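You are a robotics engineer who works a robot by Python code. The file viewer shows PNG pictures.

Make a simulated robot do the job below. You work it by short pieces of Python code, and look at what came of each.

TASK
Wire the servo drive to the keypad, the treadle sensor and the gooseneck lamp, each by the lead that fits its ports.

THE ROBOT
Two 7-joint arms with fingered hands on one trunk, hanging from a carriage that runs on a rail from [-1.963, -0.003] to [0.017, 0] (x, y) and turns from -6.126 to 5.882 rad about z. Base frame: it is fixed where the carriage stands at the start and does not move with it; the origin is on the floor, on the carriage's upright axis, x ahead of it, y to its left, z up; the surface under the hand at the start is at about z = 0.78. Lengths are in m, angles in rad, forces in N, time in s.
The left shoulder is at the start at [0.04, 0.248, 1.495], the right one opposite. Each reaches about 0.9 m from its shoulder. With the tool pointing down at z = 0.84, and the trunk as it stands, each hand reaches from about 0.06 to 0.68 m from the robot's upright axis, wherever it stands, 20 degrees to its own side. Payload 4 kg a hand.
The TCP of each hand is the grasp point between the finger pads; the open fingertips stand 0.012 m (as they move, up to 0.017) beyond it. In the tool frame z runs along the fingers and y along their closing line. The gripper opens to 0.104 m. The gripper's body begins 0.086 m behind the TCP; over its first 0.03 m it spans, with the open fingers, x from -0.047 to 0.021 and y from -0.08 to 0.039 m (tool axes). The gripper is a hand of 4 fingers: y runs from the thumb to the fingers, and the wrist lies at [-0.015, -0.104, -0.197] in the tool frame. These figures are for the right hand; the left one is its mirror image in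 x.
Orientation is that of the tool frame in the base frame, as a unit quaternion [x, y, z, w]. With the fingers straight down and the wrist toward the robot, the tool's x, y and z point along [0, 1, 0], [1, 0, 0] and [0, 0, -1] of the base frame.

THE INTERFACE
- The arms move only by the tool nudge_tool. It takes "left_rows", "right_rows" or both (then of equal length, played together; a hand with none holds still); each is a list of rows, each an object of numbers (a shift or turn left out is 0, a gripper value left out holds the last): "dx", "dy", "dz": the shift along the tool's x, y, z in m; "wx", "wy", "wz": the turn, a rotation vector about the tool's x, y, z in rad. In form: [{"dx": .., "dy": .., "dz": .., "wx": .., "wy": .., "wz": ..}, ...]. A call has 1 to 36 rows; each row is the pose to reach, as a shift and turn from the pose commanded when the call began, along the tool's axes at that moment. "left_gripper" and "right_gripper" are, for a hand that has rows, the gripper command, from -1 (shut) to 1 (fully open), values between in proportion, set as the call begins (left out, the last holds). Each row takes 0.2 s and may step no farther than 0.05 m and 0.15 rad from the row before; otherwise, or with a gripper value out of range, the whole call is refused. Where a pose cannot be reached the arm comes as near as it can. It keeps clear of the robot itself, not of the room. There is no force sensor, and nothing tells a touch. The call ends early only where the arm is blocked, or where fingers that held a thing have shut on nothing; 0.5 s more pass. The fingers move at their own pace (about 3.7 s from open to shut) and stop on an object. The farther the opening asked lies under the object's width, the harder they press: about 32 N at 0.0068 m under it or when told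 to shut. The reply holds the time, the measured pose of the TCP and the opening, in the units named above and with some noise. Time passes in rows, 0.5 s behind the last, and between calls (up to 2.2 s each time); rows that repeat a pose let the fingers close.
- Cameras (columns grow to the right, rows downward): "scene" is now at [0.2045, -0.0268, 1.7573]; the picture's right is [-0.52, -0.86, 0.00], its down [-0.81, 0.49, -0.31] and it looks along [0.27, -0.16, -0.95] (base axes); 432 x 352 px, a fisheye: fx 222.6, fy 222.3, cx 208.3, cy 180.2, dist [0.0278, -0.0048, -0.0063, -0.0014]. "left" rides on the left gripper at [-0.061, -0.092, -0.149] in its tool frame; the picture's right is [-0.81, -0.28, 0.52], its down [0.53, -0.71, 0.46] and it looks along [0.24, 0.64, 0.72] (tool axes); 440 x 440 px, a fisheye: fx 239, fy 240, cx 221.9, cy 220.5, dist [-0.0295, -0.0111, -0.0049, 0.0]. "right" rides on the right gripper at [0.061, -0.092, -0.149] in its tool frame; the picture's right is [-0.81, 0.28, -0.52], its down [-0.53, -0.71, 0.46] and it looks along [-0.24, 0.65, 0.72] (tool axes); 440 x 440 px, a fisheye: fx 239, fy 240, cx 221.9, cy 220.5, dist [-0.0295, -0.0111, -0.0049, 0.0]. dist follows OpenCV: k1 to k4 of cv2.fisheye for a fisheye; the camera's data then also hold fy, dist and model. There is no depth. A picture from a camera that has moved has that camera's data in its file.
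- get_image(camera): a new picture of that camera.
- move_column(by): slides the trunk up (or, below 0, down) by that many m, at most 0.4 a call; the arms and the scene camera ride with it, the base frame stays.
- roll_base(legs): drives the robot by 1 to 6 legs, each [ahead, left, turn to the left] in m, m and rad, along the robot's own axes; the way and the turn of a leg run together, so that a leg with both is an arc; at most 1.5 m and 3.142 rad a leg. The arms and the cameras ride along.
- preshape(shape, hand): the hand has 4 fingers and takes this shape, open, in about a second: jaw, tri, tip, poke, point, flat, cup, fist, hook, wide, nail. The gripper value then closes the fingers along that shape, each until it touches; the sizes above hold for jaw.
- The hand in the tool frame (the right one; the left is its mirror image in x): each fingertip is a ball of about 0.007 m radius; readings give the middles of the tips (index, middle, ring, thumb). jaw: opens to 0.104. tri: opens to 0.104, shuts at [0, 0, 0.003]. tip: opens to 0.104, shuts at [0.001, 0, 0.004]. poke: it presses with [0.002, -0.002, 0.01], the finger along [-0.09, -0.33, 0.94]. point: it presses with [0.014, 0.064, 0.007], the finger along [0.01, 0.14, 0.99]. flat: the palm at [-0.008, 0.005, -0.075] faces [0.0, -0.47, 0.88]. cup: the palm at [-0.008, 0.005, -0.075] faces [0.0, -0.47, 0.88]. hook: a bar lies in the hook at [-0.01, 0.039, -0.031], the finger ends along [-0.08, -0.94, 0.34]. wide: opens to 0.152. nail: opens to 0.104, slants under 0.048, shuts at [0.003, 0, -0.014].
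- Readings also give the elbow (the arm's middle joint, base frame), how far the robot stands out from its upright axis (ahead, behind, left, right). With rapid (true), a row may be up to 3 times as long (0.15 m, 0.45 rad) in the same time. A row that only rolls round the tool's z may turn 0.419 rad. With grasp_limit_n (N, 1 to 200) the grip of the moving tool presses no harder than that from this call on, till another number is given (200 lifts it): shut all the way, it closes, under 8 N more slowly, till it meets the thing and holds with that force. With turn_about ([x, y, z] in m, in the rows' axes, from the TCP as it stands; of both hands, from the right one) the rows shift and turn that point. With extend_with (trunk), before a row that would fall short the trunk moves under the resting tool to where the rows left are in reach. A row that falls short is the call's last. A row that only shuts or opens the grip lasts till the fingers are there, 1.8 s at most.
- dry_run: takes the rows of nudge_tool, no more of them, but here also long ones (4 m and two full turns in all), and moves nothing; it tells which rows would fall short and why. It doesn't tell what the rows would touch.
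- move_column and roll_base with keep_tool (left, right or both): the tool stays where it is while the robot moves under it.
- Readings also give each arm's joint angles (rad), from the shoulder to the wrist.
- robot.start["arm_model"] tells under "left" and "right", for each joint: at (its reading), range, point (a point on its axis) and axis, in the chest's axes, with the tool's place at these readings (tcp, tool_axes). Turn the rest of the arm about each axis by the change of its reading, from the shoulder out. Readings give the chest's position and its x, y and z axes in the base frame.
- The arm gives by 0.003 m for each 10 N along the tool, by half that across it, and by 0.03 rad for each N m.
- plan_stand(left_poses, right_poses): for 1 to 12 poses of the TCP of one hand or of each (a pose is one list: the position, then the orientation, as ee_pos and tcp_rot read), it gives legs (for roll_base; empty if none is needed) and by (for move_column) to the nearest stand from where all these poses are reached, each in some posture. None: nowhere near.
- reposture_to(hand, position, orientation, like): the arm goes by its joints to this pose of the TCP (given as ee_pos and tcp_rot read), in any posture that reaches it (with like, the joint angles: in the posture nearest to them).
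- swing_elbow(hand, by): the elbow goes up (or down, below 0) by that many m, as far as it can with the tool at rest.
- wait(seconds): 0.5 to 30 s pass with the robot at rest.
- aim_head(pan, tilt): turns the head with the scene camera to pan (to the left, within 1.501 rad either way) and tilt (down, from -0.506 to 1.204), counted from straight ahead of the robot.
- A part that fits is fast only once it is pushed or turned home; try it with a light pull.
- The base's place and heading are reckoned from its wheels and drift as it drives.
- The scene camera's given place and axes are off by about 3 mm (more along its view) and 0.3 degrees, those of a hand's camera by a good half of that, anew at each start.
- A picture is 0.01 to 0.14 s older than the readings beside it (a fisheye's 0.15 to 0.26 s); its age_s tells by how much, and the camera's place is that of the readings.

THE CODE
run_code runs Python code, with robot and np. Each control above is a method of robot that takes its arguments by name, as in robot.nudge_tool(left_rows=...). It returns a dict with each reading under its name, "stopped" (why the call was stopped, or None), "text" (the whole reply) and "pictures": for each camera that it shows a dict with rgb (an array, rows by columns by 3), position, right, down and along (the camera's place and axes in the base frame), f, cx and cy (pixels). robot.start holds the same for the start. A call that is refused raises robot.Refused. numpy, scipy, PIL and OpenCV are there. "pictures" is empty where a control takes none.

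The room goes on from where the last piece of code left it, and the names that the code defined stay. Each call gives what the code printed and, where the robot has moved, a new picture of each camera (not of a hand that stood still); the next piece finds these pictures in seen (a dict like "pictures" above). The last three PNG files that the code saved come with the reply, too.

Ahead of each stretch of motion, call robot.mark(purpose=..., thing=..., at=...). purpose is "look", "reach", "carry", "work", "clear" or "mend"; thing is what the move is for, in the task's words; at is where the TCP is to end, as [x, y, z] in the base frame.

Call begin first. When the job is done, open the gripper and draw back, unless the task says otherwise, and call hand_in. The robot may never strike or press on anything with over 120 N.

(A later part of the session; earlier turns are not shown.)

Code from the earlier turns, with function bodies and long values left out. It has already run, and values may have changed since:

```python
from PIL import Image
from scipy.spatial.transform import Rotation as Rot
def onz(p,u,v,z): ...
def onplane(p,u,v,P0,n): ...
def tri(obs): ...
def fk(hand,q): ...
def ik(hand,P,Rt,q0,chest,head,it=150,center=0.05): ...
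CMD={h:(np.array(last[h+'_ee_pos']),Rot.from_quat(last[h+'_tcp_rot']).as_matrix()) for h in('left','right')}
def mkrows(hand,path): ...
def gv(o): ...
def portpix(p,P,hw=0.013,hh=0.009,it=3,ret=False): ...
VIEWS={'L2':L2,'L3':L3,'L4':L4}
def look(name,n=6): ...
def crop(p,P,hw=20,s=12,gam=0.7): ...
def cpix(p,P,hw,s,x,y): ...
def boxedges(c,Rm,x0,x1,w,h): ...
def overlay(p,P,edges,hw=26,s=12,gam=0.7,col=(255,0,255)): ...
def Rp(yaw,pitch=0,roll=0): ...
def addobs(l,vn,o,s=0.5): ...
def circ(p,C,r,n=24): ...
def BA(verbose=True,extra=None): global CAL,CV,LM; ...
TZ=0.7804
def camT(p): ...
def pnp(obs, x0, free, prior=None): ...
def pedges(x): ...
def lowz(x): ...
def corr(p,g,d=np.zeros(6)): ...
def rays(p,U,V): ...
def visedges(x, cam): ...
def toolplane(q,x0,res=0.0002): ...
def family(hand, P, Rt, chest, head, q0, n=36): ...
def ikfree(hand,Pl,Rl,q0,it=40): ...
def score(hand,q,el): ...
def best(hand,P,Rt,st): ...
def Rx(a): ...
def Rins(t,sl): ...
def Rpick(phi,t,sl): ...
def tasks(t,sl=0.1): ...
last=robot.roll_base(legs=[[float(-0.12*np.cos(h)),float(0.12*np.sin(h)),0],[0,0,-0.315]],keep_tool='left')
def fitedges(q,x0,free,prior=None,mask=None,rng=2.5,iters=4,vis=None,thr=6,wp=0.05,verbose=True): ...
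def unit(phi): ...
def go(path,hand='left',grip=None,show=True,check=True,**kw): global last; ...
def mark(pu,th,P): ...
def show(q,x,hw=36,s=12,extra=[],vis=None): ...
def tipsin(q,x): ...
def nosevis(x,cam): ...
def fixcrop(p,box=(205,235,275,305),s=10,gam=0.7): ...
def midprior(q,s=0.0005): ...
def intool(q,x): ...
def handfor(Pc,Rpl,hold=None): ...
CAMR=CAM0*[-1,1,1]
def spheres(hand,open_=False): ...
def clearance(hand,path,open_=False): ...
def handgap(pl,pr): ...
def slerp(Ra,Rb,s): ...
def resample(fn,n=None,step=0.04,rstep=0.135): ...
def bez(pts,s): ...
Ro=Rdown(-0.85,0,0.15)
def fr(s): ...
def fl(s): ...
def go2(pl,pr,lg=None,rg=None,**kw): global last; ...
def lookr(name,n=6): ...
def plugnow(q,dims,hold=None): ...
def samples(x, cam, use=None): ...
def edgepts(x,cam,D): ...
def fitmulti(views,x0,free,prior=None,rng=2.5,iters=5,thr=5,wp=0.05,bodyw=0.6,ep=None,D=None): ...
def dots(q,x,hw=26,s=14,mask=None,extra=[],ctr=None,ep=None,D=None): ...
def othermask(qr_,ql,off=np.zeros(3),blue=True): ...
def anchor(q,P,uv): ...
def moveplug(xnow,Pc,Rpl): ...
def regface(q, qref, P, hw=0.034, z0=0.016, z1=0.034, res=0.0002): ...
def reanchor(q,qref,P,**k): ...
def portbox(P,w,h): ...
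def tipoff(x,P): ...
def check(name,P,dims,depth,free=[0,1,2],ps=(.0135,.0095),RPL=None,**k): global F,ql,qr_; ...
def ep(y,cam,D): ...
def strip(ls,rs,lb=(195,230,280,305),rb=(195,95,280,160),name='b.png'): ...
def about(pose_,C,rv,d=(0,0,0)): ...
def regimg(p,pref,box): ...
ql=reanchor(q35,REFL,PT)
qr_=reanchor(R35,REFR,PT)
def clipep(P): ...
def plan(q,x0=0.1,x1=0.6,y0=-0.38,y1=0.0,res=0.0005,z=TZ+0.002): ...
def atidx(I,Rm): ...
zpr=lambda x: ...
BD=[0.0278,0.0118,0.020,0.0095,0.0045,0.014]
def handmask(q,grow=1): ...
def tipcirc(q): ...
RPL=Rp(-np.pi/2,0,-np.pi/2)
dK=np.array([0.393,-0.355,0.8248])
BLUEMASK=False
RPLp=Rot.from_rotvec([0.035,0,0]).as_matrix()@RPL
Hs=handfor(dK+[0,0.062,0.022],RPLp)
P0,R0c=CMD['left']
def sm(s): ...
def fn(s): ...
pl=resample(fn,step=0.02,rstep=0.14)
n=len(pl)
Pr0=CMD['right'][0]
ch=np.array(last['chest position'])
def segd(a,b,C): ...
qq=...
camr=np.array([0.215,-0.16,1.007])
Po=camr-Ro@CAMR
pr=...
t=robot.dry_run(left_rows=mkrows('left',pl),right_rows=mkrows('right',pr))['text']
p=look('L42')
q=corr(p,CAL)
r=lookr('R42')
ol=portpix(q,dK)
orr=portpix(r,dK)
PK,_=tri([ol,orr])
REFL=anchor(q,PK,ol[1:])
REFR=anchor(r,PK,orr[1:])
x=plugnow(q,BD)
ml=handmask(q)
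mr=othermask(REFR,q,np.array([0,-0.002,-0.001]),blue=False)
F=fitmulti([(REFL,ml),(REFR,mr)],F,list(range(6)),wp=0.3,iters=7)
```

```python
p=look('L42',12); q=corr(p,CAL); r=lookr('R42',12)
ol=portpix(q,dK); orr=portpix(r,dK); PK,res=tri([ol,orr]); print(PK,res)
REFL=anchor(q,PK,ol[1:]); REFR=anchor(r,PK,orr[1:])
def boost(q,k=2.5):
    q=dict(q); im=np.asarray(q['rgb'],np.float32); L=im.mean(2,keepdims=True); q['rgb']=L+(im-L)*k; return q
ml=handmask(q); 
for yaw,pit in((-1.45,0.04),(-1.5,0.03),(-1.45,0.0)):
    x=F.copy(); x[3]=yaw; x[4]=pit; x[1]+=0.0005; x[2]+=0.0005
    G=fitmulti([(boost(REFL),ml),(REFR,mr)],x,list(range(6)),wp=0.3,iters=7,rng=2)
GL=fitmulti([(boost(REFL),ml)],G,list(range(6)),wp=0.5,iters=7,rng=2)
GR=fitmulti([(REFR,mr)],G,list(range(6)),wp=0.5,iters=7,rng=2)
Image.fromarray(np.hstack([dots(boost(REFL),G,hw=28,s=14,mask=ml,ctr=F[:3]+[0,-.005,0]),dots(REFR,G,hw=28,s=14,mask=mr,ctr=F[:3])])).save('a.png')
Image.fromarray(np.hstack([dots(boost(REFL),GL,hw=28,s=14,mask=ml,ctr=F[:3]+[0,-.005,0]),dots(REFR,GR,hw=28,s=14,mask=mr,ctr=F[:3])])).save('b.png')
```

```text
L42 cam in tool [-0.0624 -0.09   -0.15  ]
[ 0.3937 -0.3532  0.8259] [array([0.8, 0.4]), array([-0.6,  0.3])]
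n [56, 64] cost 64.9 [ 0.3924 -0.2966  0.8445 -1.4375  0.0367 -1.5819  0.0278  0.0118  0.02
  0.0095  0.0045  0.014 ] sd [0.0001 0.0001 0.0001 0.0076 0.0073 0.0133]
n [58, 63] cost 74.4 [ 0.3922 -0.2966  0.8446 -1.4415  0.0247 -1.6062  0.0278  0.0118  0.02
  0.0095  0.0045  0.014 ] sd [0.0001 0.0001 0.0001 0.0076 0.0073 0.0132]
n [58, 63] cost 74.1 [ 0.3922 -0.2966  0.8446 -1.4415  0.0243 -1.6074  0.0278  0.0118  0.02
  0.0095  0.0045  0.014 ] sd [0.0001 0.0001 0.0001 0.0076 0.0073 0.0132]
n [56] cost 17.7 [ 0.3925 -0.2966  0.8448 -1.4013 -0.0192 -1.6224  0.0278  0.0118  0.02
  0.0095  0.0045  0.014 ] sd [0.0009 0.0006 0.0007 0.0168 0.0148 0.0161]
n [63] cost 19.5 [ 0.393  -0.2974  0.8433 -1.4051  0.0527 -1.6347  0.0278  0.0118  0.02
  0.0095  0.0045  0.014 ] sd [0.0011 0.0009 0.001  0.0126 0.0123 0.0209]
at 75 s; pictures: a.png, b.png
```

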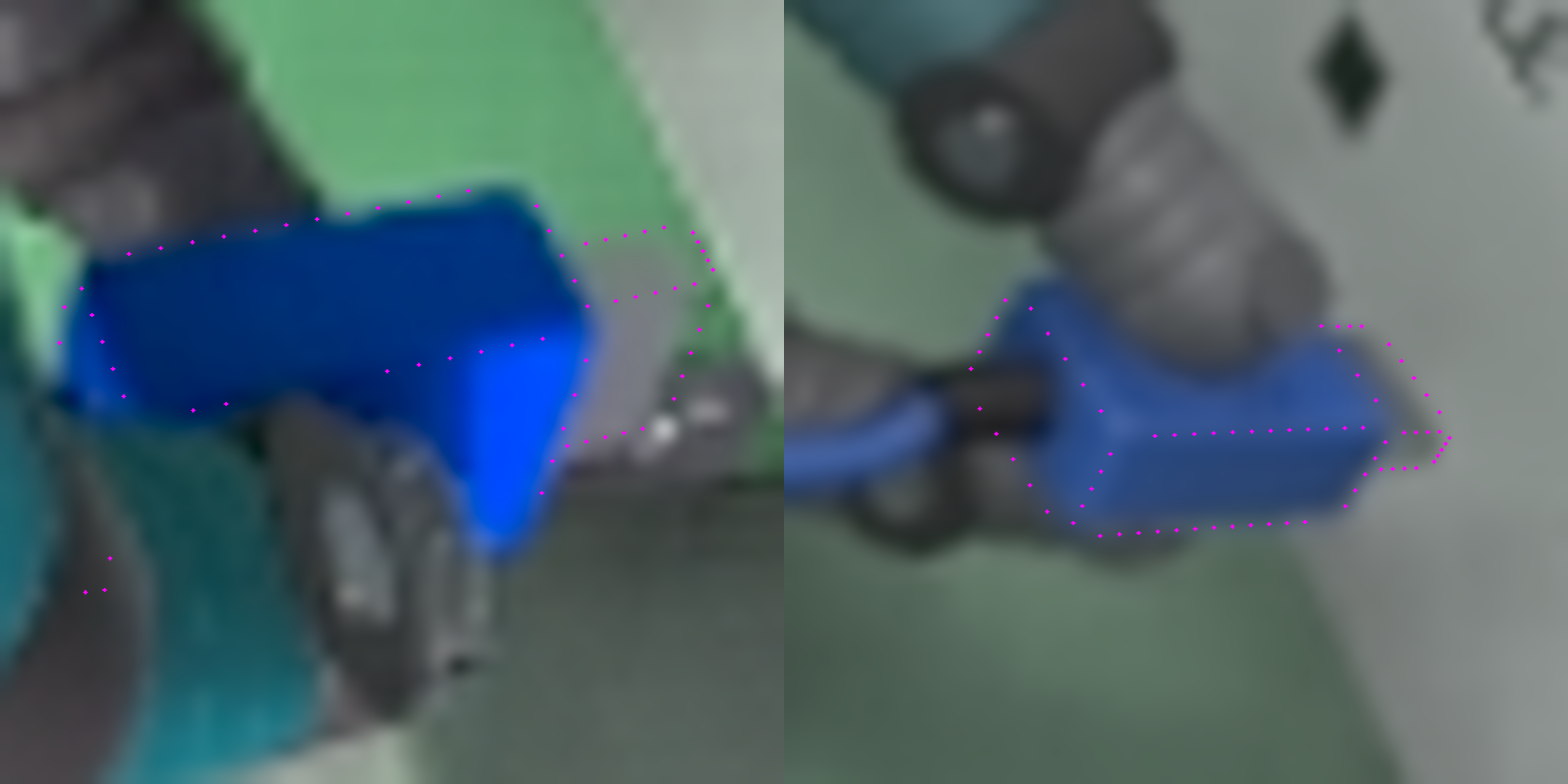

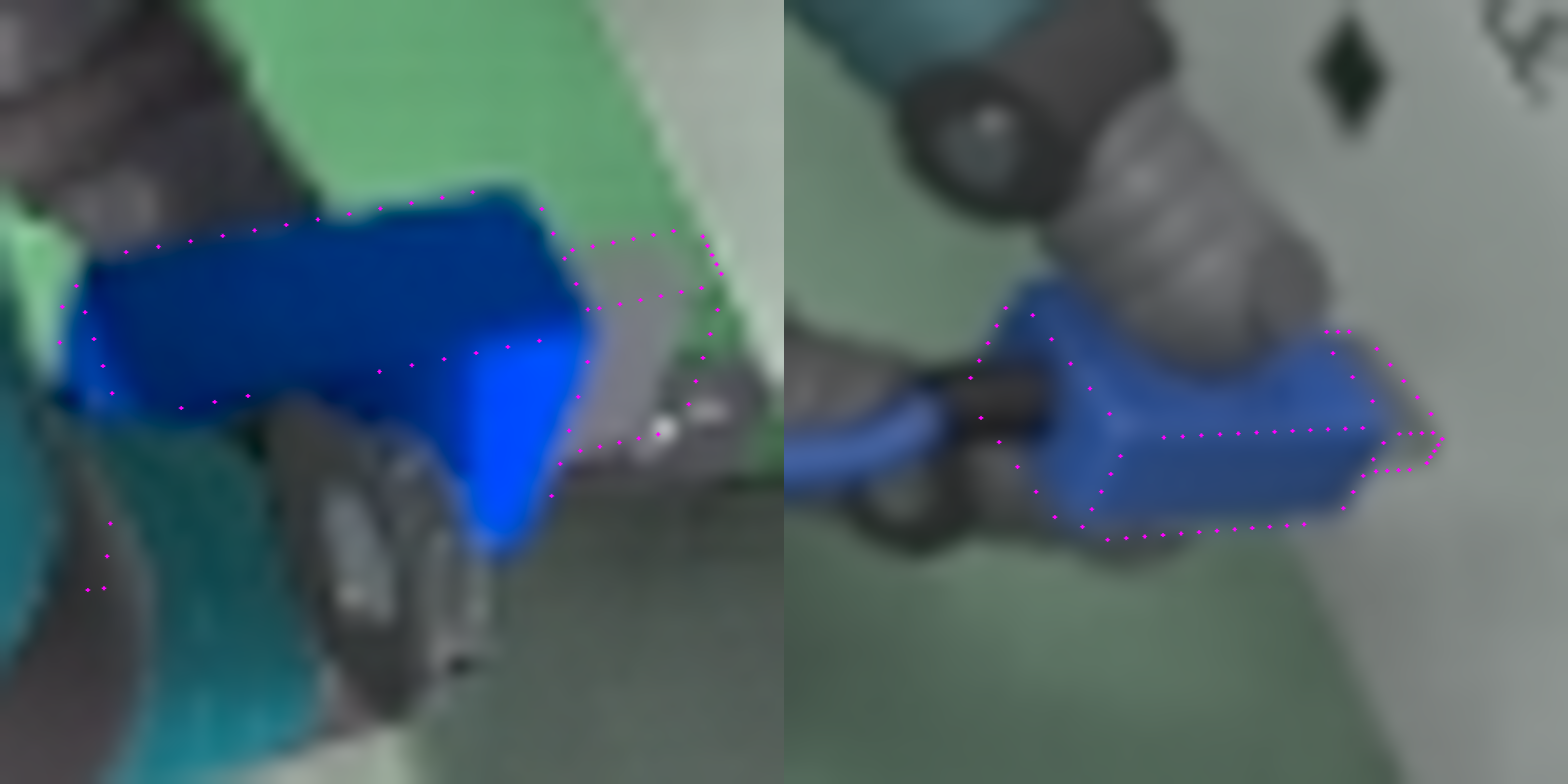

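```python
x=G.copy(); x[9]=0.008; x[6]=0.027; x[3:6]=[-1.44,0.03,-1.58]
G=fitmulti([(boost(REFL,1.8),ml),(REFR,mr)],x,list(range(6)),wp=0.3,iters=7,rng=2)
G2=fitmulti([(boost(REFL,1.8),ml),(REFR,mr)],G,list(range(12)),wp=0.5,iters=7,rng=2)
Image.fromarray(np.hstack([dots(boost(REFL,1.8),G2,hw=28,s=14,mask=ml,ctr=F[:3]+[0,-.005,0]),dots(REFR,G2,hw=28,s=14,mask=mr,ctr=F[:3])])).save('a.png')
c=onz(q,95,128,TZ+0.01); print(c)
x=np.r_[c,0.6,0,0,G2[6:]]
B2=fitmulti([(q,None)],x,[0,1,3],rng=4,iters=7)
B2=fitmulti([(q,None)],B2,list(range(12)),rng=2.5,iters=7,prior=zpr,wp=0.5)
Image.fromarray(np.hstack([dots(q,B2,hw=40,s=10,ctr=B2[:3]),crop(q,B2[:3],40,10)])).save('b.png')
```

```text
n [54, 59] cost 38.2 [ 0.3916 -0.2971  0.8443 -1.4299 -0.0064 -1.6533  0.027   0.0118  0.02
  0.008   0.0045  0.014 ] sd [0.0001 0.0001 0.0001 0.0084 0.0075 0.0124]
n [52, 63] cost 25.9 [ 0.3919 -0.2967  0.8445 -1.4478  0.0058 -1.655   0.0279  0.0111  0.0201
  0.0081  0.0039  0.0144] sd [0.0001 0.0001 0.0002 0.0081 0.0096 0.0124 0.0002 0.0002 0.0004 0.0002
 0.0003 0.0004]
[ 0.4769 -0.1935  0.7904]
n [94] cost 76.2 [ 0.4785 -0.1941  0.7904  0.5695  0.      0.      0.0279  0.0111  0.0201
  0.0081  0.0039  0.0144] sd [0.0001 0.0001 0.0052]
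n [95] cost 23.8 [ 0.4792 -0.1943  0.7918  0.554  -0.0856 -0.0681  0.028   0.0109  0.0198
  0.0076  0.0049  0.012 ] sd [0.0002 0.0001 0.0003 0.0081 0.0171 0.0246 0.0003 0.0002 0.0011 0.0001
 0.0001 0.0008]
at 75 s; pictures: a.png, b.png
```

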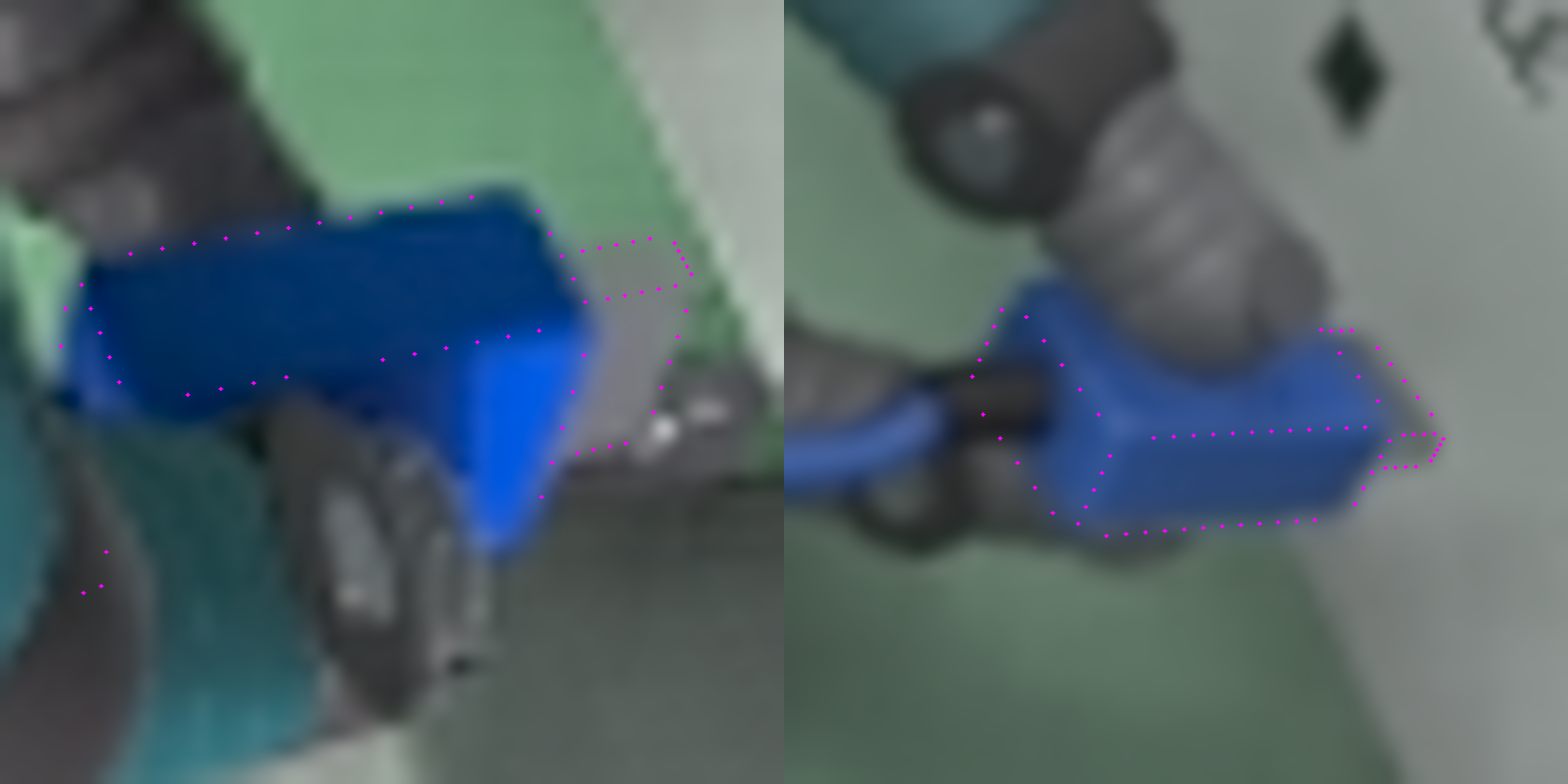

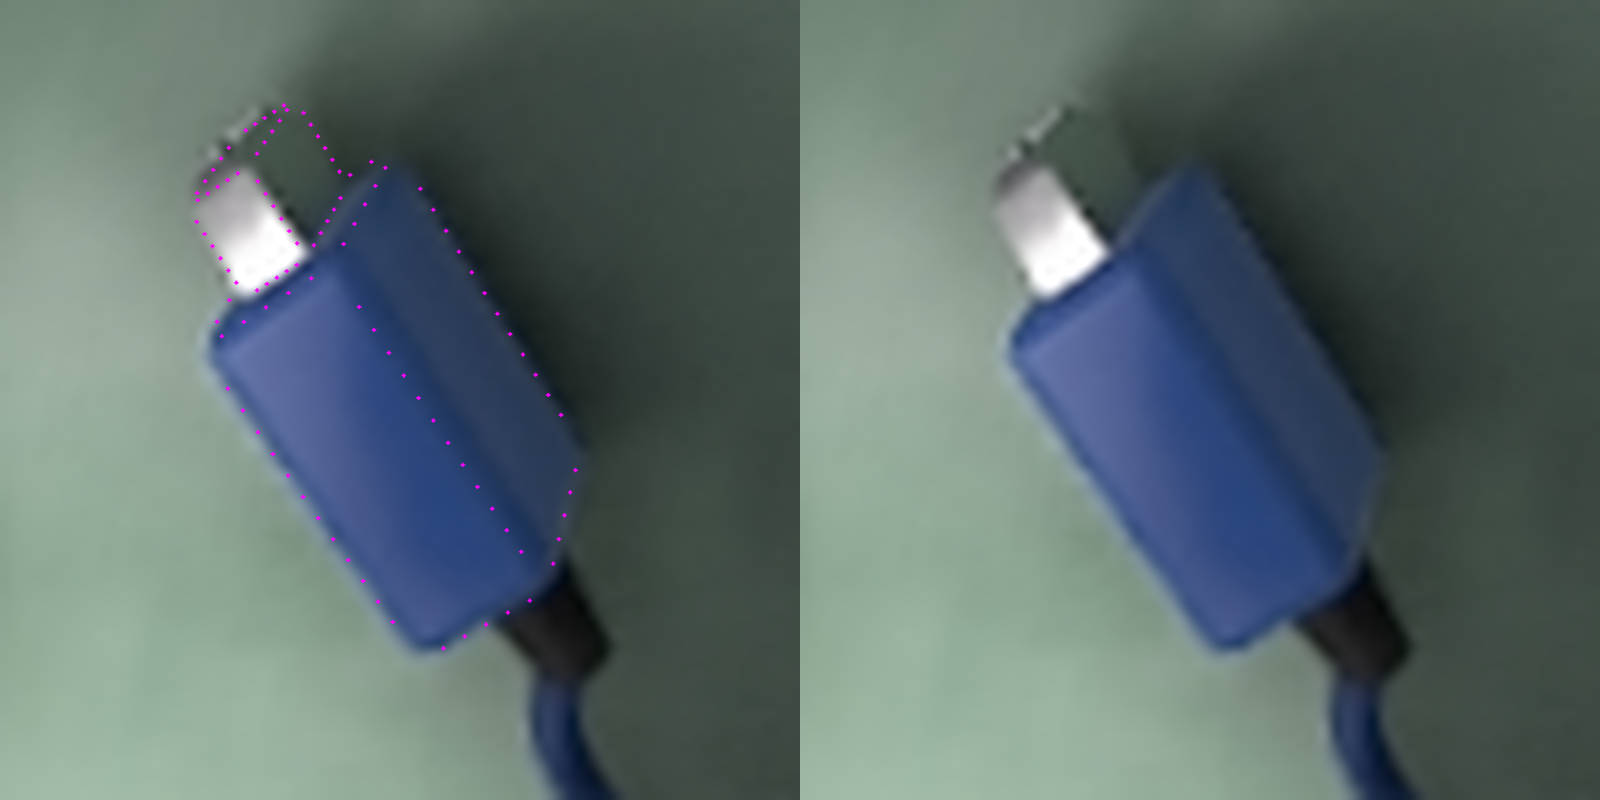

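```python
BD=np.array([0.028,0.0112,0.020,0.008,0.0045,0.014])
x=G2.copy(); x[6:]=BD
F=fitmulti([(boost(REFL,1.8),ml),(REFR,mr)],x,list(range(6)),wp=0.3,iters=7,rng=2)
F1=fitmulti([(REFL,ml),(REFR,mr)],x,list(range(6)),wp=0.3,iters=7,rng=2)
off=REFL['position']-q['position']; print('anchor shift',off*1000)
Fq=F.copy(); Fq[:3]-=off
HOLD=intool(q,Fq); print(HOLD)
Rt_=Rp(-np.pi/2,0.015,-np.pi/2-0.02)
H=moveplug(F,PK+[0,0.005,0]-Rt_[:,0]*0.022,Rt_)
print(H,clearance('left',[H,(H[0]+[0,-0.013,0],H[1])]))
```

```text
n [52, 63] cost 26.1 [ 0.3919 -0.2967  0.8445 -1.4496  0.0114 -1.6539  0.028   0.0112  0.02
  0.008   0.0045  0.014 ] sd [0.0001 0.0001 0.0001 0.0076 0.0068 0.0122]
n [54, 63] cost 27.9 [ 0.3919 -0.2967  0.8445 -1.4489  0.0111 -1.6534  0.028   0.0112  0.02
  0.008   0.0045  0.014 ] sd [0.0001 0.0001 0.0001 0.0078 0.007  0.0124]
anchor shift [ 0.0201 -0.578   0.6392]
(array([-0.0012,  0.    ,  0.0056]), array([[-0.7482,  0.0905, -0.6573],
       [ 0.0171,  0.993 ,  0.1172],
       [ 0.6632,  0.0765, -0.7445]]))
(array([ 0.3966, -0.3206,  0.827 ]), array([[-0.6575,  0.0936, -0.7477],
       [ 0.7508, -0.002 , -0.6605],
       [-0.0633, -0.9956, -0.069 ]])) {'drive': 0.011, 'motor': 0.039, 'table': 0.008}
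at 75 s; pictures: none, as the robot has not moved
```

```python
P0,R0c=CMD['left']
path=[(bez([P0,H[0]+[0,0.014,0.002],H[0]],s),slerp(R0c,H[1],min(1,s*1.3))) for s in (0.35,0.7,1.0)]
mark('carry','keypad lead (blue), first plug, to the servo drive',H[0])
go(path)
def check(name,P,dims,depth,ps=(.0135,.0095),ang=(-np.pi/2,0,-np.pi/2),**k):
    global ql,qr_,F,q,ml,mr
    p=look('L'+name,8); q=corr(p,CAL); r=lookr('R'+name,8)
    ql=reanchor(q,REFL,P,**k); qr_=reanchor(r,REFR,P,**k)
    x=np.r_[np.array(P)+[0,dims[0]/2+dims[3]-depth,0],ang,dims]
    ml=handmask(q); mr=othermask(qr_,q,x[:3]-plugnow(q,dims)[:3],blue=BLUEMASK)
    ep=clipep(P)
    F=fitmulti([(ql,ml),(qr_,mr)],x,[0,1,2],ep=ep)
    F2=fitmulti([(ql,ml),(qr_,mr)],F,list(range(6)),wp=0.7,ep=ep,rng=2)
    print('tip-port mm',tipoff(F,P),tipoff(F2,P),'angles',(F2[3:6]-[-np.pi/2,0,-np.pi/2]).round(3),'TCP by label',((ql['position']-q['position']+q['T']-CMD['left'][0])*1000).round(1))
    Image.fromarray(np.hstack([dots(ql,F2,mask=ml,extra=portbox(P,*ps),ctr=P+[0,.012,0],ep=ep),dots(qr_,F2,mask=mr,extra=portbox(P,*ps),ctr=P+[0,.015,0],ep=ep)])).save('a.png')
    return F,F2
F,F2=check('43',PK,BD,-0.005,ps=(.0155,.006),hw=0.03)
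```

```text
t 75.7 stopped None pos [ 0.3963 -0.3217  0.8272] err mm [-0.3 -1.1  0.2] rot err [0.0055 0.0021 0.0003] open 0.0065 
 q [-0.171, 0.36, 0.684, 1.52, 1.241, -1.635, 1.491] elbow [0.2585, 0.0517, 0.9612] chest [-0.1194, 0.0002, 1.2549] tips [-0.0011, 0.0104, 0.0042] [-0.0012, -0.0116, 0.0032]
L43 cam in tool [-0.0612 -0.0907 -0.1489]
label match 0.932
label match 0.955
n [60, 64] cost 34.4 [ 0.3938 -0.3262  0.8273 -1.5708  0.     -1.5708  0.028   0.0112  0.02
  0.008   0.0045  0.014 ] sd [0.0001 0.0001 0.0001]
n [61, 66] cost 33.8 [ 0.3939 -0.3261  0.8274 -1.5887  0.0128 -1.5849  0.028   0.0112  0.02
  0.008   0.0045  0.014 ] sd [0.0001 0.0001 0.0001 0.0077 0.0073 0.0108]
tip-port mm [0.07 5.01 1.32] [-0.21  5.08  1.2 ] angles [-0.018  0.013 -0.014] TCP by label [-0.3 -1.8 -0.1]
at 76 s; pictures: scene, left, a.png
```

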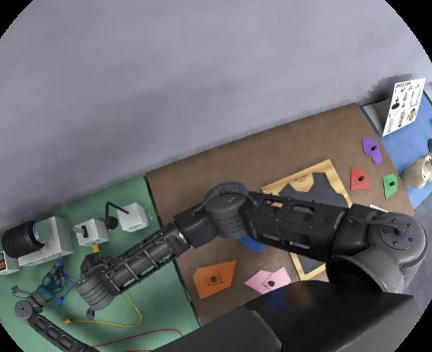

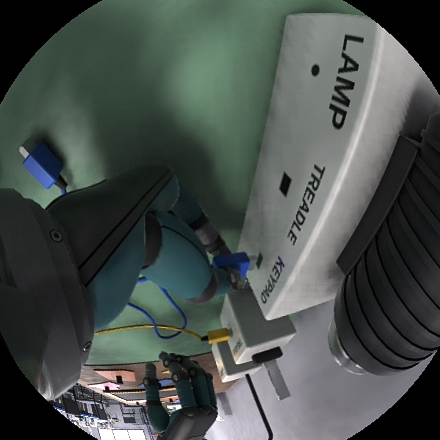

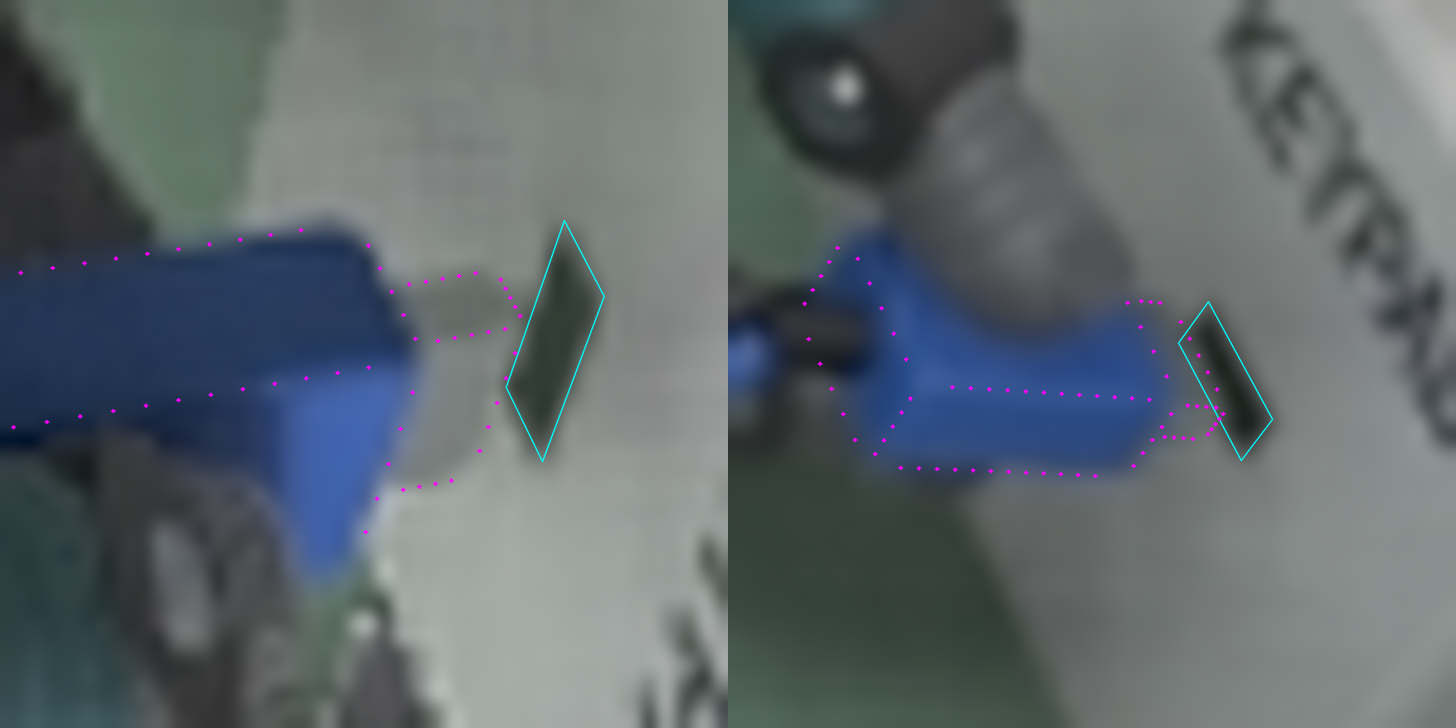

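```python
P0,R0c=CMD['left']
tip0=F2[:3]+Rp(*F2[3:6])[:,0]*0.022
A=about((P0,R0c),P0+[0,-0.027,0],[0,0,0.01],[0.0001,-0.005,-0.0012])   # tip at the face
def ins(A,d,f=0):  # d: commanded depth, f: share of the load feed-forward
    return about(A,A[0]+[-0.003,-0.027,0],[0.03*f,0,0],[-0.0011*f,-d,0.0012*f])
mark('work','keypad lead (blue), first plug, into the servo drive',ins(A,0.008)[0])
go([ins(A,-0.002),ins(A,0.0005),ins(A,0.003,0.2),ins(A,0.006,0.6)])
F,F2=check('44',PK,BD,0.003,ps=(.0155,.006),hw=0.03)
```

```text
t 76.9 stopped None pos [ 0.3975 -0.3296  0.8269] err mm [ 1.7  2.  -0.1] rot err [ 0.0063 -0.0034  0.    ] open 0.0064 
 q [-0.152, 0.365, 0.665, 1.517, 1.222, -1.63, 1.518] elbow [0.2627, 0.046, 0.9591] chest [-0.1195, 0.0002, 1.256] tips [-0.0011, 0.0104, 0.0042] [0.0005, -0.0112, 0.0029]
L44 cam in tool [-0.0612 -0.0903 -0.1481]
label match 0.895
label match 0.935
n [45, 47] cost 19.2 [ 0.394  -0.333   0.8265 -1.5708  0.     -1.5708  0.028   0.0112  0.02
  0.008   0.0045  0.014 ] sd [0.0001 0.0001 0.0001]
n [46, 46] cost 15.7 [ 0.3942 -0.3328  0.8268 -1.5914  0.0375 -1.5353  0.028   0.0112  0.02
  0.008   0.0045  0.014 ] sd [0.0002 0.0001 0.0001 0.0105 0.0109 0.0146]
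tip-port mm [ 0.3  -1.79  0.6 ] [ 0.01 -1.58  0.06] angles [-0.021  0.037  0.035] TCP by label [ 0.7  1.6 -0.4]
at 77 s; pictures: scene, left, a.png
```

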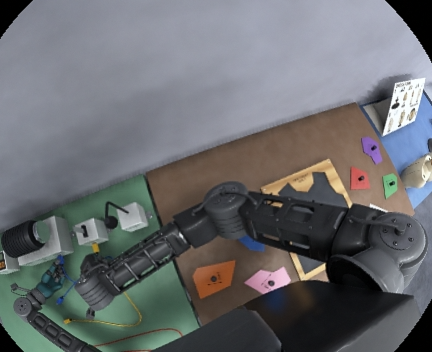

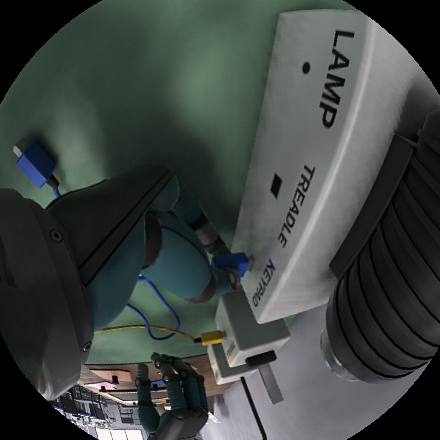

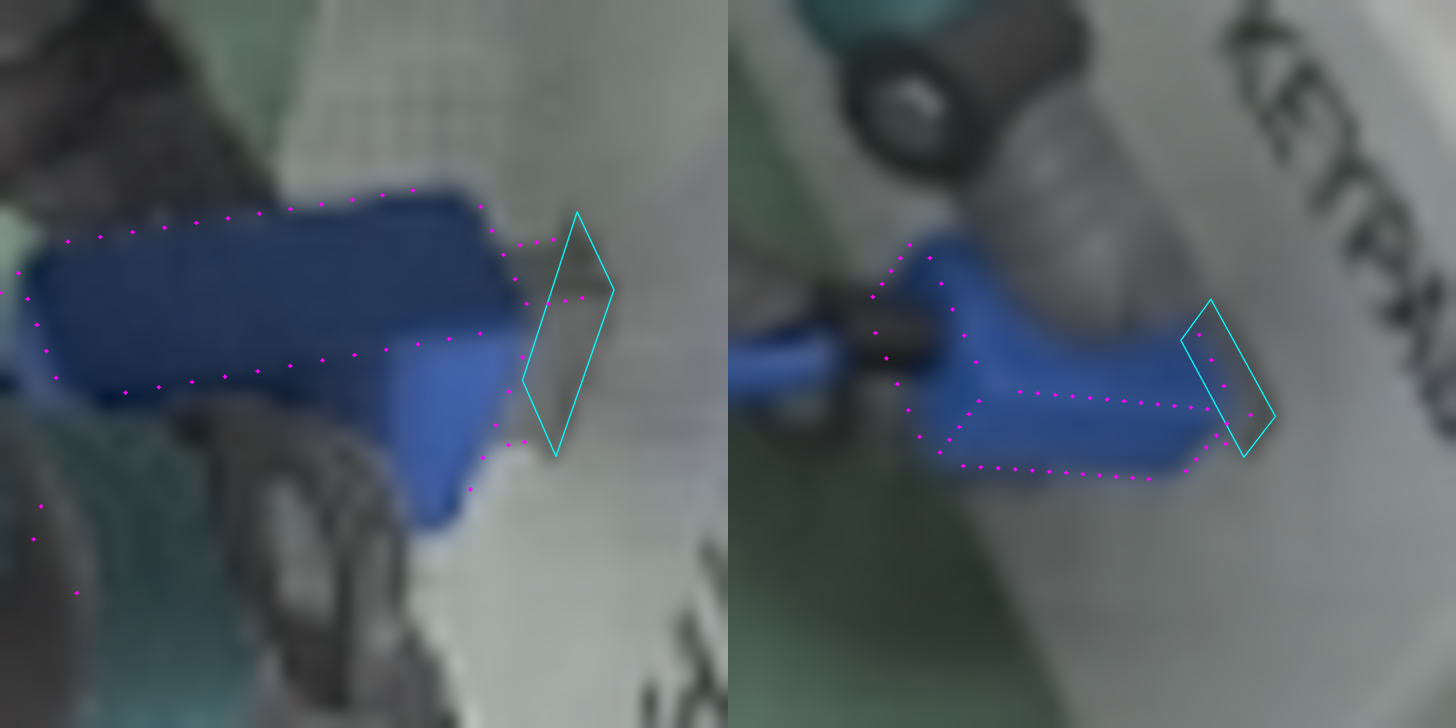

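```python
go([ins(A,0.0085,0.6),ins(A,0.011,0.65),ins(A,0.013,0.7)],grip=-1,grasp_limit_n=16)
F,F2=check('45',PK,BD,0.006,ps=(.0155,.006),hw=0.03)
```

```text
t 77.8 stopped None pos [ 0.3972 -0.333   0.8266] err mm [ 1.5  5.6 -0.6] rot err [ 0.0091 -0.0012 -0.0041] open 0.0066 
 q [-0.138, 0.372, 0.656, 1.501, 1.216, -1.63, 1.522] elbow [0.2637, 0.042, 0.959] chest [-0.1193, 0.0022, 1.2548] tips [-0.0021, 0.011, 0.004] [0.0015, -0.0107, 0.0021]
L45 cam in tool [-0.0602 -0.0894 -0.1488]
label match 0.878
label match 0.933
n [26, 26] cost 14.0 [ 0.3941 -0.3383  0.8257 -1.5708  0.     -1.5708  0.028   0.0112  0.02
  0.008   0.0045  0.014 ] sd [0.0002 0.0002 0.0001]
n [30, 29] cost 13.9 [ 0.3943 -0.3385  0.8254 -1.6059 -0.0587 -1.5676  0.028   0.0112  0.02
  0.008   0.0045  0.014 ] sd [0.0002 0.0002 0.0002 0.0252 0.0222 0.0245]
tip-port mm [ 0.42 -7.06 -0.25] [-0.14 -7.24  0.72] angles [-0.035 -0.059  0.003] TCP by label [ 0.9  6.1 -2. ]
at 78 s; pictures: scene, left, a.png
```

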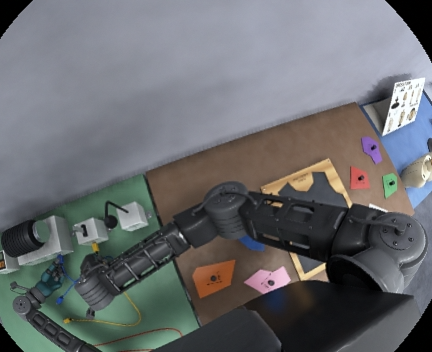

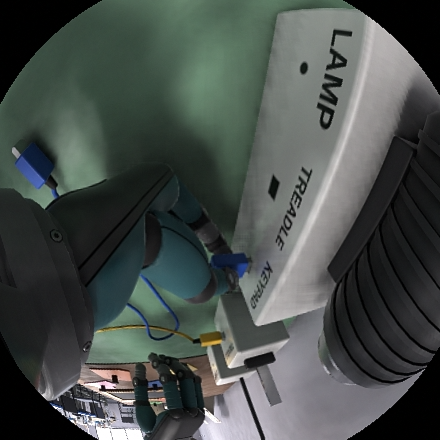

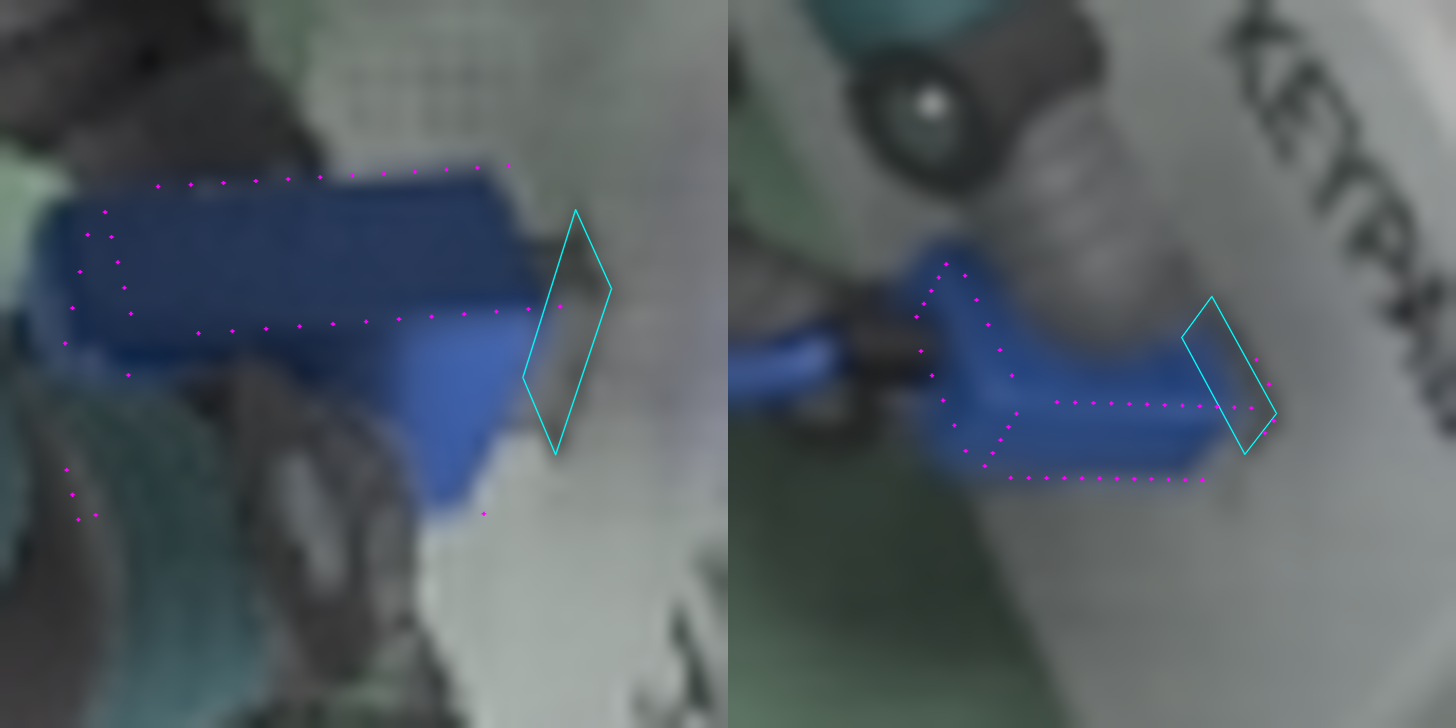

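```python
F,F2=check('45',PK,BD,0.0032,ps=(.0155,.006),ang=(-np.pi/2,-0.04,-np.pi/2),hw=0.03)
print(last['text'])
for n_ in('L42','L43','L44','L45'):
    v=VIEWS[n_]; t=v['last']; print(n_,[ (k,t[k]) for k in t if k in('robot x, y, heading','chest position')], v['chest'], (corr(v,CAL)['T']-v['cmd'][0])*1000, (v['ee']-v['cmd'][0])*1000)
    p_,Rm,_,_=fk('left',v['q']); C=Rot.from_euler('z',-1.4035).as_matrix(); print('  fk',(C@p_+[-0.1194,0,1.255]-v['cmd'][0])*1000)
strip(['L43','L44','L45'],['R43','R44','R45'],rb=(180,75,265,140))
print(VIEWS['L45']['last']['text'])
```

```text
L45 cam in tool [-0.0602 -0.0894 -0.1488]
label match 0.878
label match 0.933
n [44, 43] cost 38.0 [ 0.3943 -0.3341  0.8255 -1.5708 -0.04   -1.5708  0.028   0.0112  0.02
  0.008   0.0045  0.014 ] sd [0.0001 0.0001 0.0001]
n [39, 43] cost 21.5 [ 0.3947 -0.3343  0.8252 -1.6179 -0.0406 -1.5281  0.028   0.0112  0.02
  0.008   0.0045  0.014 ] sd [0.0002 0.0001 0.0002 0.012  0.0133 0.0155]
tip-port mm [ 0.56 -2.85  0.41] [-0.05 -3.09  0.17] angles [-0.047 -0.041  0.043] TCP by label [ 0.9  6.1 -2. ]
t: 77.8
left_ee_pos: [0.3972, -0.333, 0.8266]
left_tcp_rot: [0.316, 0.667, -0.621, -0.263]
left_opening: 0.0066
left_shape: tip
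left_fingertips: [[-0.0021, 0.011, 0.004], [0.0084, -0.0034, -0.0586], [0.0246, -0.0044, -0.0647], [0.0015, -0.0107, 0.0021]]
left_joint angles: [-0.138, 0.372, 0.656, 1.501, 1.216, -1.63, 1.522]
left_elbow: [0.2637, 0.042, 0.959]
right_ee_pos: [0.2155, -0.2471, 0.8449]
right_tcp_rot: [0.933, 0.353, -0.025, -0.07]
right_opening: 0.0201
right_shape: jaw
right_fingertips: [[0.0055, 0.0164, 0.0042], [-0.0107, 0.0167, 0.0039], [-0.0268, 0.0176, -0.0004], [0.0001, -0.0178, 0.0033]]
right_joint angles: [0.803, -0.321, -1.567, 1.368, 0.363, -1.429, 1.112]
right_elbow: [-0.1912, -0.2713, 1.0468]
left joints allow a turn about the tool's z of: [2.618, -1.222]
trunk travel left (down, up): [-0.377, 0.386]
robot x, y, heading: [-0.1193, 0.0007, -1.405]
stands out: [0.428, 0.094, 0.668, 0.319]
chest position: [-0.1193, 0.0022, 1.2548]
chest axes: [[0.167, -0.986, -0.0021], [0.986, 0.167, 0.0003], [0.0001, -0.0021, 1.0]]
head pan, tilt: [-0.543, 1.251]
L42 [] [-0.1194  0.      1.2549] [ 0.3935 -0.4205 -1.0389] [-0.9243 -0.5686  0.3638]
  fk [-0.6514 -0.3679 -1.2608]
L43 [] [-0.1194  0.0002  1.2549] [-0.015  -1.5014 -0.696 ] [-0.3364 -1.1259  0.181 ]
  fk [ 0.0127 -1.469  -0.3916]
L44 [] [-0.1195  0.0002  1.256 ] [ 1.4908  1.3431 -1.3075] [ 1.6936  1.9799 -0.125 ]
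  fk [ 0.0286  0.2881 -0.2431]
L45 [] [-0.1193  0.0022  1.2548] [ 1.3228  5.9218 -2.5058] [ 1.5036  5.5814 -0.626 ]
  fk [ 1.6491  3.2288 -1.6845]
taken
at 78 s; pictures: a.png, b.png
```

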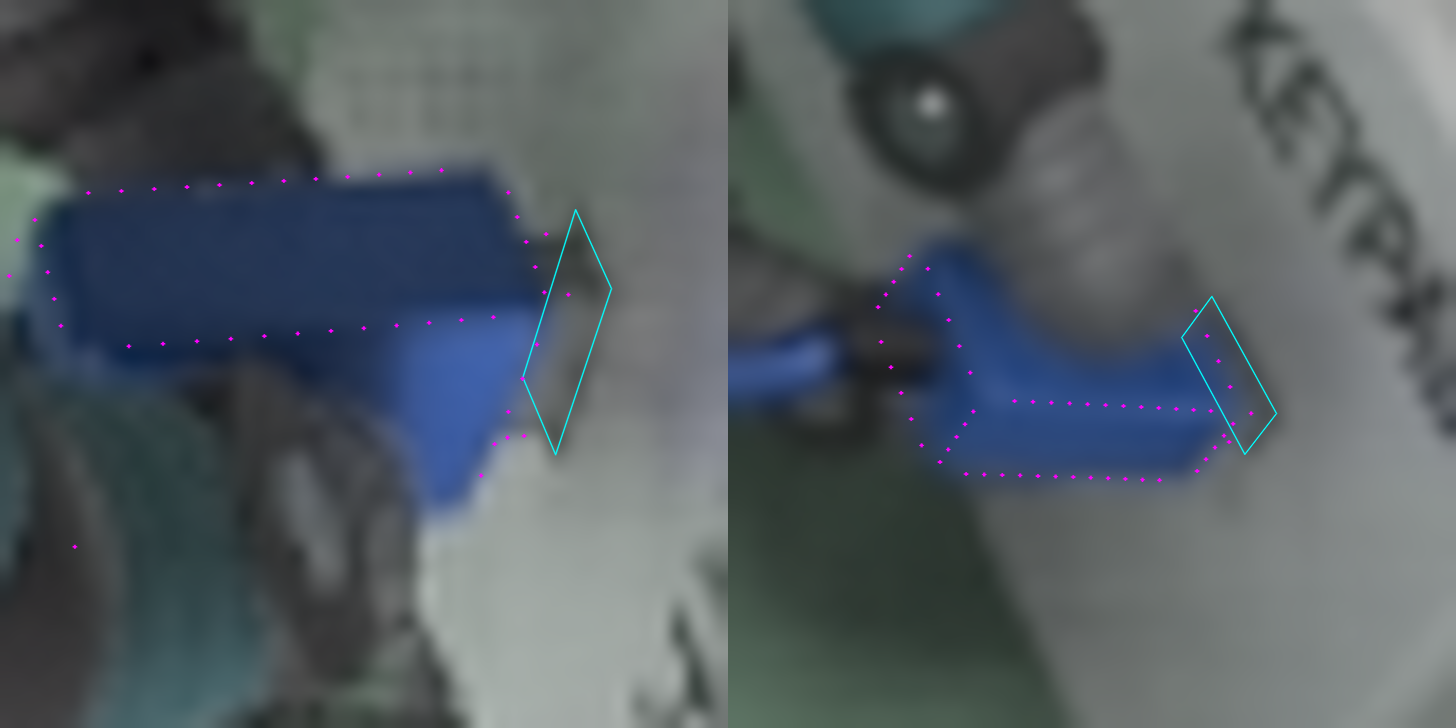

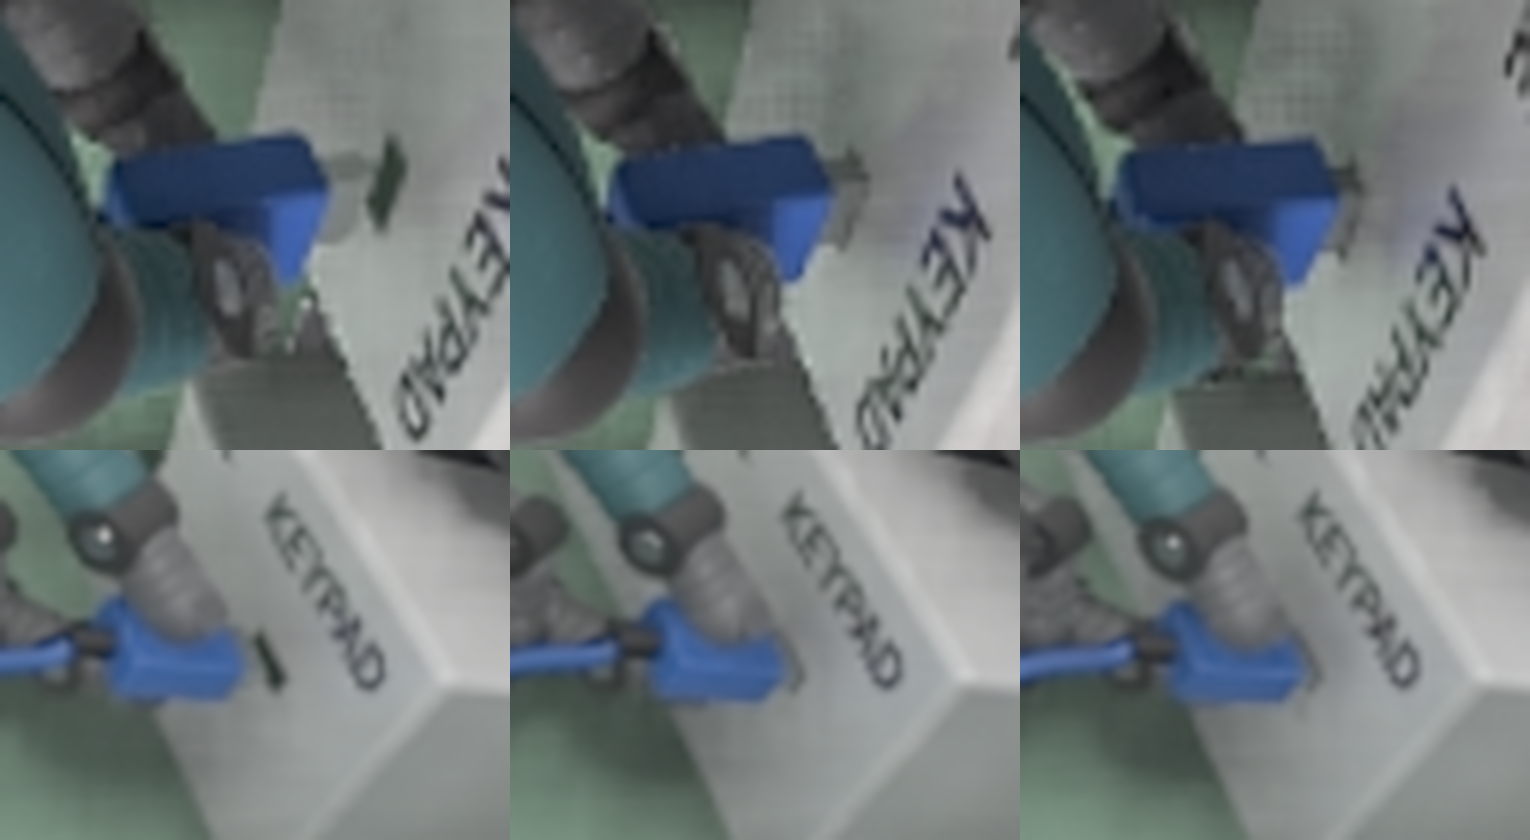

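```python
for n_,v in VIEWS.items():
    if 'cmd' in v and v['cmd'][0][1]<-0.28:
        p_,Rm,_,_=fk('left',v['q']); C=Rot.from_euler('z',-1.4035).as_matrix()
        print(n_,v['cmd'][0],'lag',((corr(v,CAL)['T']-v['cmd'][0])*1000).round(1),'fk',((C@p_+[-0.1194,0,1.255]-v['cmd'][0])*1000).round(1),'chest y',v['chest'][1],(v['tips'][[0,3]]*1000).round(1).tolist())
print(robot.start['text'][:3000])
```

```text
L22 [ 0.245  -0.2849  0.8481] lag [ 0.4  1.2 -1.1] fk [-0.8  1.7  0. ] chest y -0.0005 [[-0.3, 11.2, 3.5], [-0.2, -12.1, 2.8]]
L23 [ 0.244  -0.3225  0.8262] lag [-0.   1.7  0. ] fk [-1.3  1.8  0.3] chest y -0.0006 [[-0.3, 11.2, 3.5], [-0.2, -12.1, 2.8]]
L24 [ 0.2442 -0.3334  0.8253] lag [ 1.2  2.8 -1.5] fk [-0.   1.7 -0.2] chest y -0.0002 [[-0.3, 11.2, 3.5], [0.7, -11.5, 2.5]]
L24b [ 0.2442 -0.3334  0.8253] lag [ 1.2  2.8 -1.5] fk [-0.   1.7 -0.2] chest y -0.0002 [[-0.3, 11.2, 3.5], [0.7, -11.5, 2.5]]
L25 [ 0.2426 -0.3364  0.8253] lag [ 1.9  3.6 -1.4] fk [ 0.7  2.2 -0.1] chest y -0.0002 [[-0.3, 11.2, 3.5], [0.7, -11.5, 2.5]]
L26 [ 0.2428 -0.3379  0.8271] lag [ 2.   4.3 -2.6] fk [ 0.5  2.9 -1.2] chest y 0.0001 [[-0.3, 11.2, 3.5], [0.7, -11.5, 2.5]]
L27 [ 0.2428 -0.3454  0.8277] lag [ 2.3  6.4 -2.5] fk [ 1.1  4.4 -0.4] chest y 0.0019 [[0.4, 12.1, 3.9], [3.8, -9.9, 0.9]]
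L28 [ 0.2428 -0.3448  0.8292] lag [ 0.8  5.2 -2.1] fk [-0.2  3.9 -0.7] chest y 0.0015 [[0.2, 12.3, 5.0], [3.8, -9.9, 0.9]]
L29 [ 0.2411 -0.3452  0.8289] lag [ 1.8  5.8 -2.1] fk [ 0.6  4.2 -0.7] chest y 0.0015 [[0.2, 12.3, 5.0], [3.8, -9.9, 0.9]]
L30 [ 0.2424 -0.3487  0.829 ] lag [ 2.1  7.7 -2. ] fk [ 0.3  6.2 -1.2] chest y 0.0021 [[-1.2, 12.8, 4.1], [4.9, -8.4, 1.1]]
L31 [ 0.2435 -0.3384  0.8272] lag [ 0.1  0.5 -0.2] fk [-1.2  0.8  0.6] chest y 0.0 [[-1.4, 11.4, 3.7], [2.2, -9.3, 1.9]]
L32 [ 0.2435 -0.3344  0.8272] lag [ 0.6 -2.  -0.9] fk [-0.6 -0.6  0.7] chest y -0.0011 [[0.7, 12.0, 4.0], [1.1, -11.4, 2.0]]
L33 [ 0.2435 -0.3319  0.8272] lag [-0.3 -3.   0.5] fk [-1.3 -1.  -0.1] chest y -0.0012 [[-0.6, 12.5, 3.7], [1.1, -11.4, 2.0]]
L34 [ 0.2435 -0.3384  0.8272] lag [-0.8  1.8 -0.5] fk [-1.4  2.7 -0.4] chest y 0.0001 [[-0.6, 12.5, 3.7], [2.0, -10.8, 2.4]]
L35 [ 0.2916 -0.3037  0.8918] lag [-1.2  1.3 -1. ] fk [-1.7  3.1 -0.2] chest y 0.0002 [[0.5, 18.5, 3.8], [0.0, -19.7, 3.9]]
L42 [ 0.3942 -0.2907  0.845 ] lag [ 0.4 -0.4 -1. ] fk [-0.7 -0.4 -1.3] chest y 0.0 [[-1.1, 10.4, 4.2], [-2.3, -11.4, 1.8]]
L43 [ 0.3966 -0.3206  0.827 ] lag [-0.  -1.5 -0.7] fk [ 0.  -1.5 -0.4] chest y 0.0002 [[-1.1, 10.4, 4.2], [-1.2, -11.6, 3.2]]
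L44 [ 0.3958 -0.3316  0.827 ] lag [ 1.5  1.3 -1.3] fk [ 0.   0.3 -0.2] chest y 0.0002 [[-1.1, 10.4, 4.2], [0.5, -11.2, 2.9]]
L45 [ 0.3957 -0.3386  0.8272] lag [ 1.3  5.9 -2.5] fk [ 1.6  3.2 -1.7] chest y 0.0022 [[-2.1, 11.0, 4.0], [1.5, -10.7, 2.1]]
t: 0.0
left_ee_pos: [0.5121, 0.4496, 1.2328]
left_tcp_rot: [0.707, 0.707, 0.0, 0.0]
left_opening: 0.1035
left_shape: jaw
left_fingertips: [[-0.0054, 0.0581, 0.0031], [0.0116, 0.0594, 0.0045], [0.0286, 0.0603, -0.0004], [-0.0008, -0.059, 0.0019]]
left_joint angles: [0.119, 0.716, 0.255, 1.95, 0.745, -1.492, 0.065]
left_elbow: [0.0977, 0.4665, 1.2587]
right_ee_pos: [0.3895, -0.2941, 1.2006]
right_tcp_rot: [0.707, 0.707, -0.001, -0.001]
right_opening: 0.1036
right_shape: jaw
right_fingertips: [[0.0064, 0.058, 0.0026], [-0.0113, 0.0592, 0.0045], [-0.0283, 0.0582, -0.0009], [0.0009, -0.0588, 0.0021]]
right_joint angles: [-0.251, 0.527, 0.141, 2.51, 0.435, -1.578, 0.34]
right_elbow: [-0.0005, -0.4156, 1.2192]
trunk travel left (down, up): [-0.617, 0.146]
robot x, y, heading: [-0.0006, 0.0002, -0.002]
stands out: [0.587, 0.094, 0.543, 0.49]
chest position: [0.0008, -0.0, 1.4945]
chest axes: [[1.0, 0.0, 0.0], [0.0, 1.0, 0.0], [0.0, 0.0, 1.0]]
head pan, tilt: [-0.543, 1.251]
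at 78 s; pictures: none, as the robot has not moved
```

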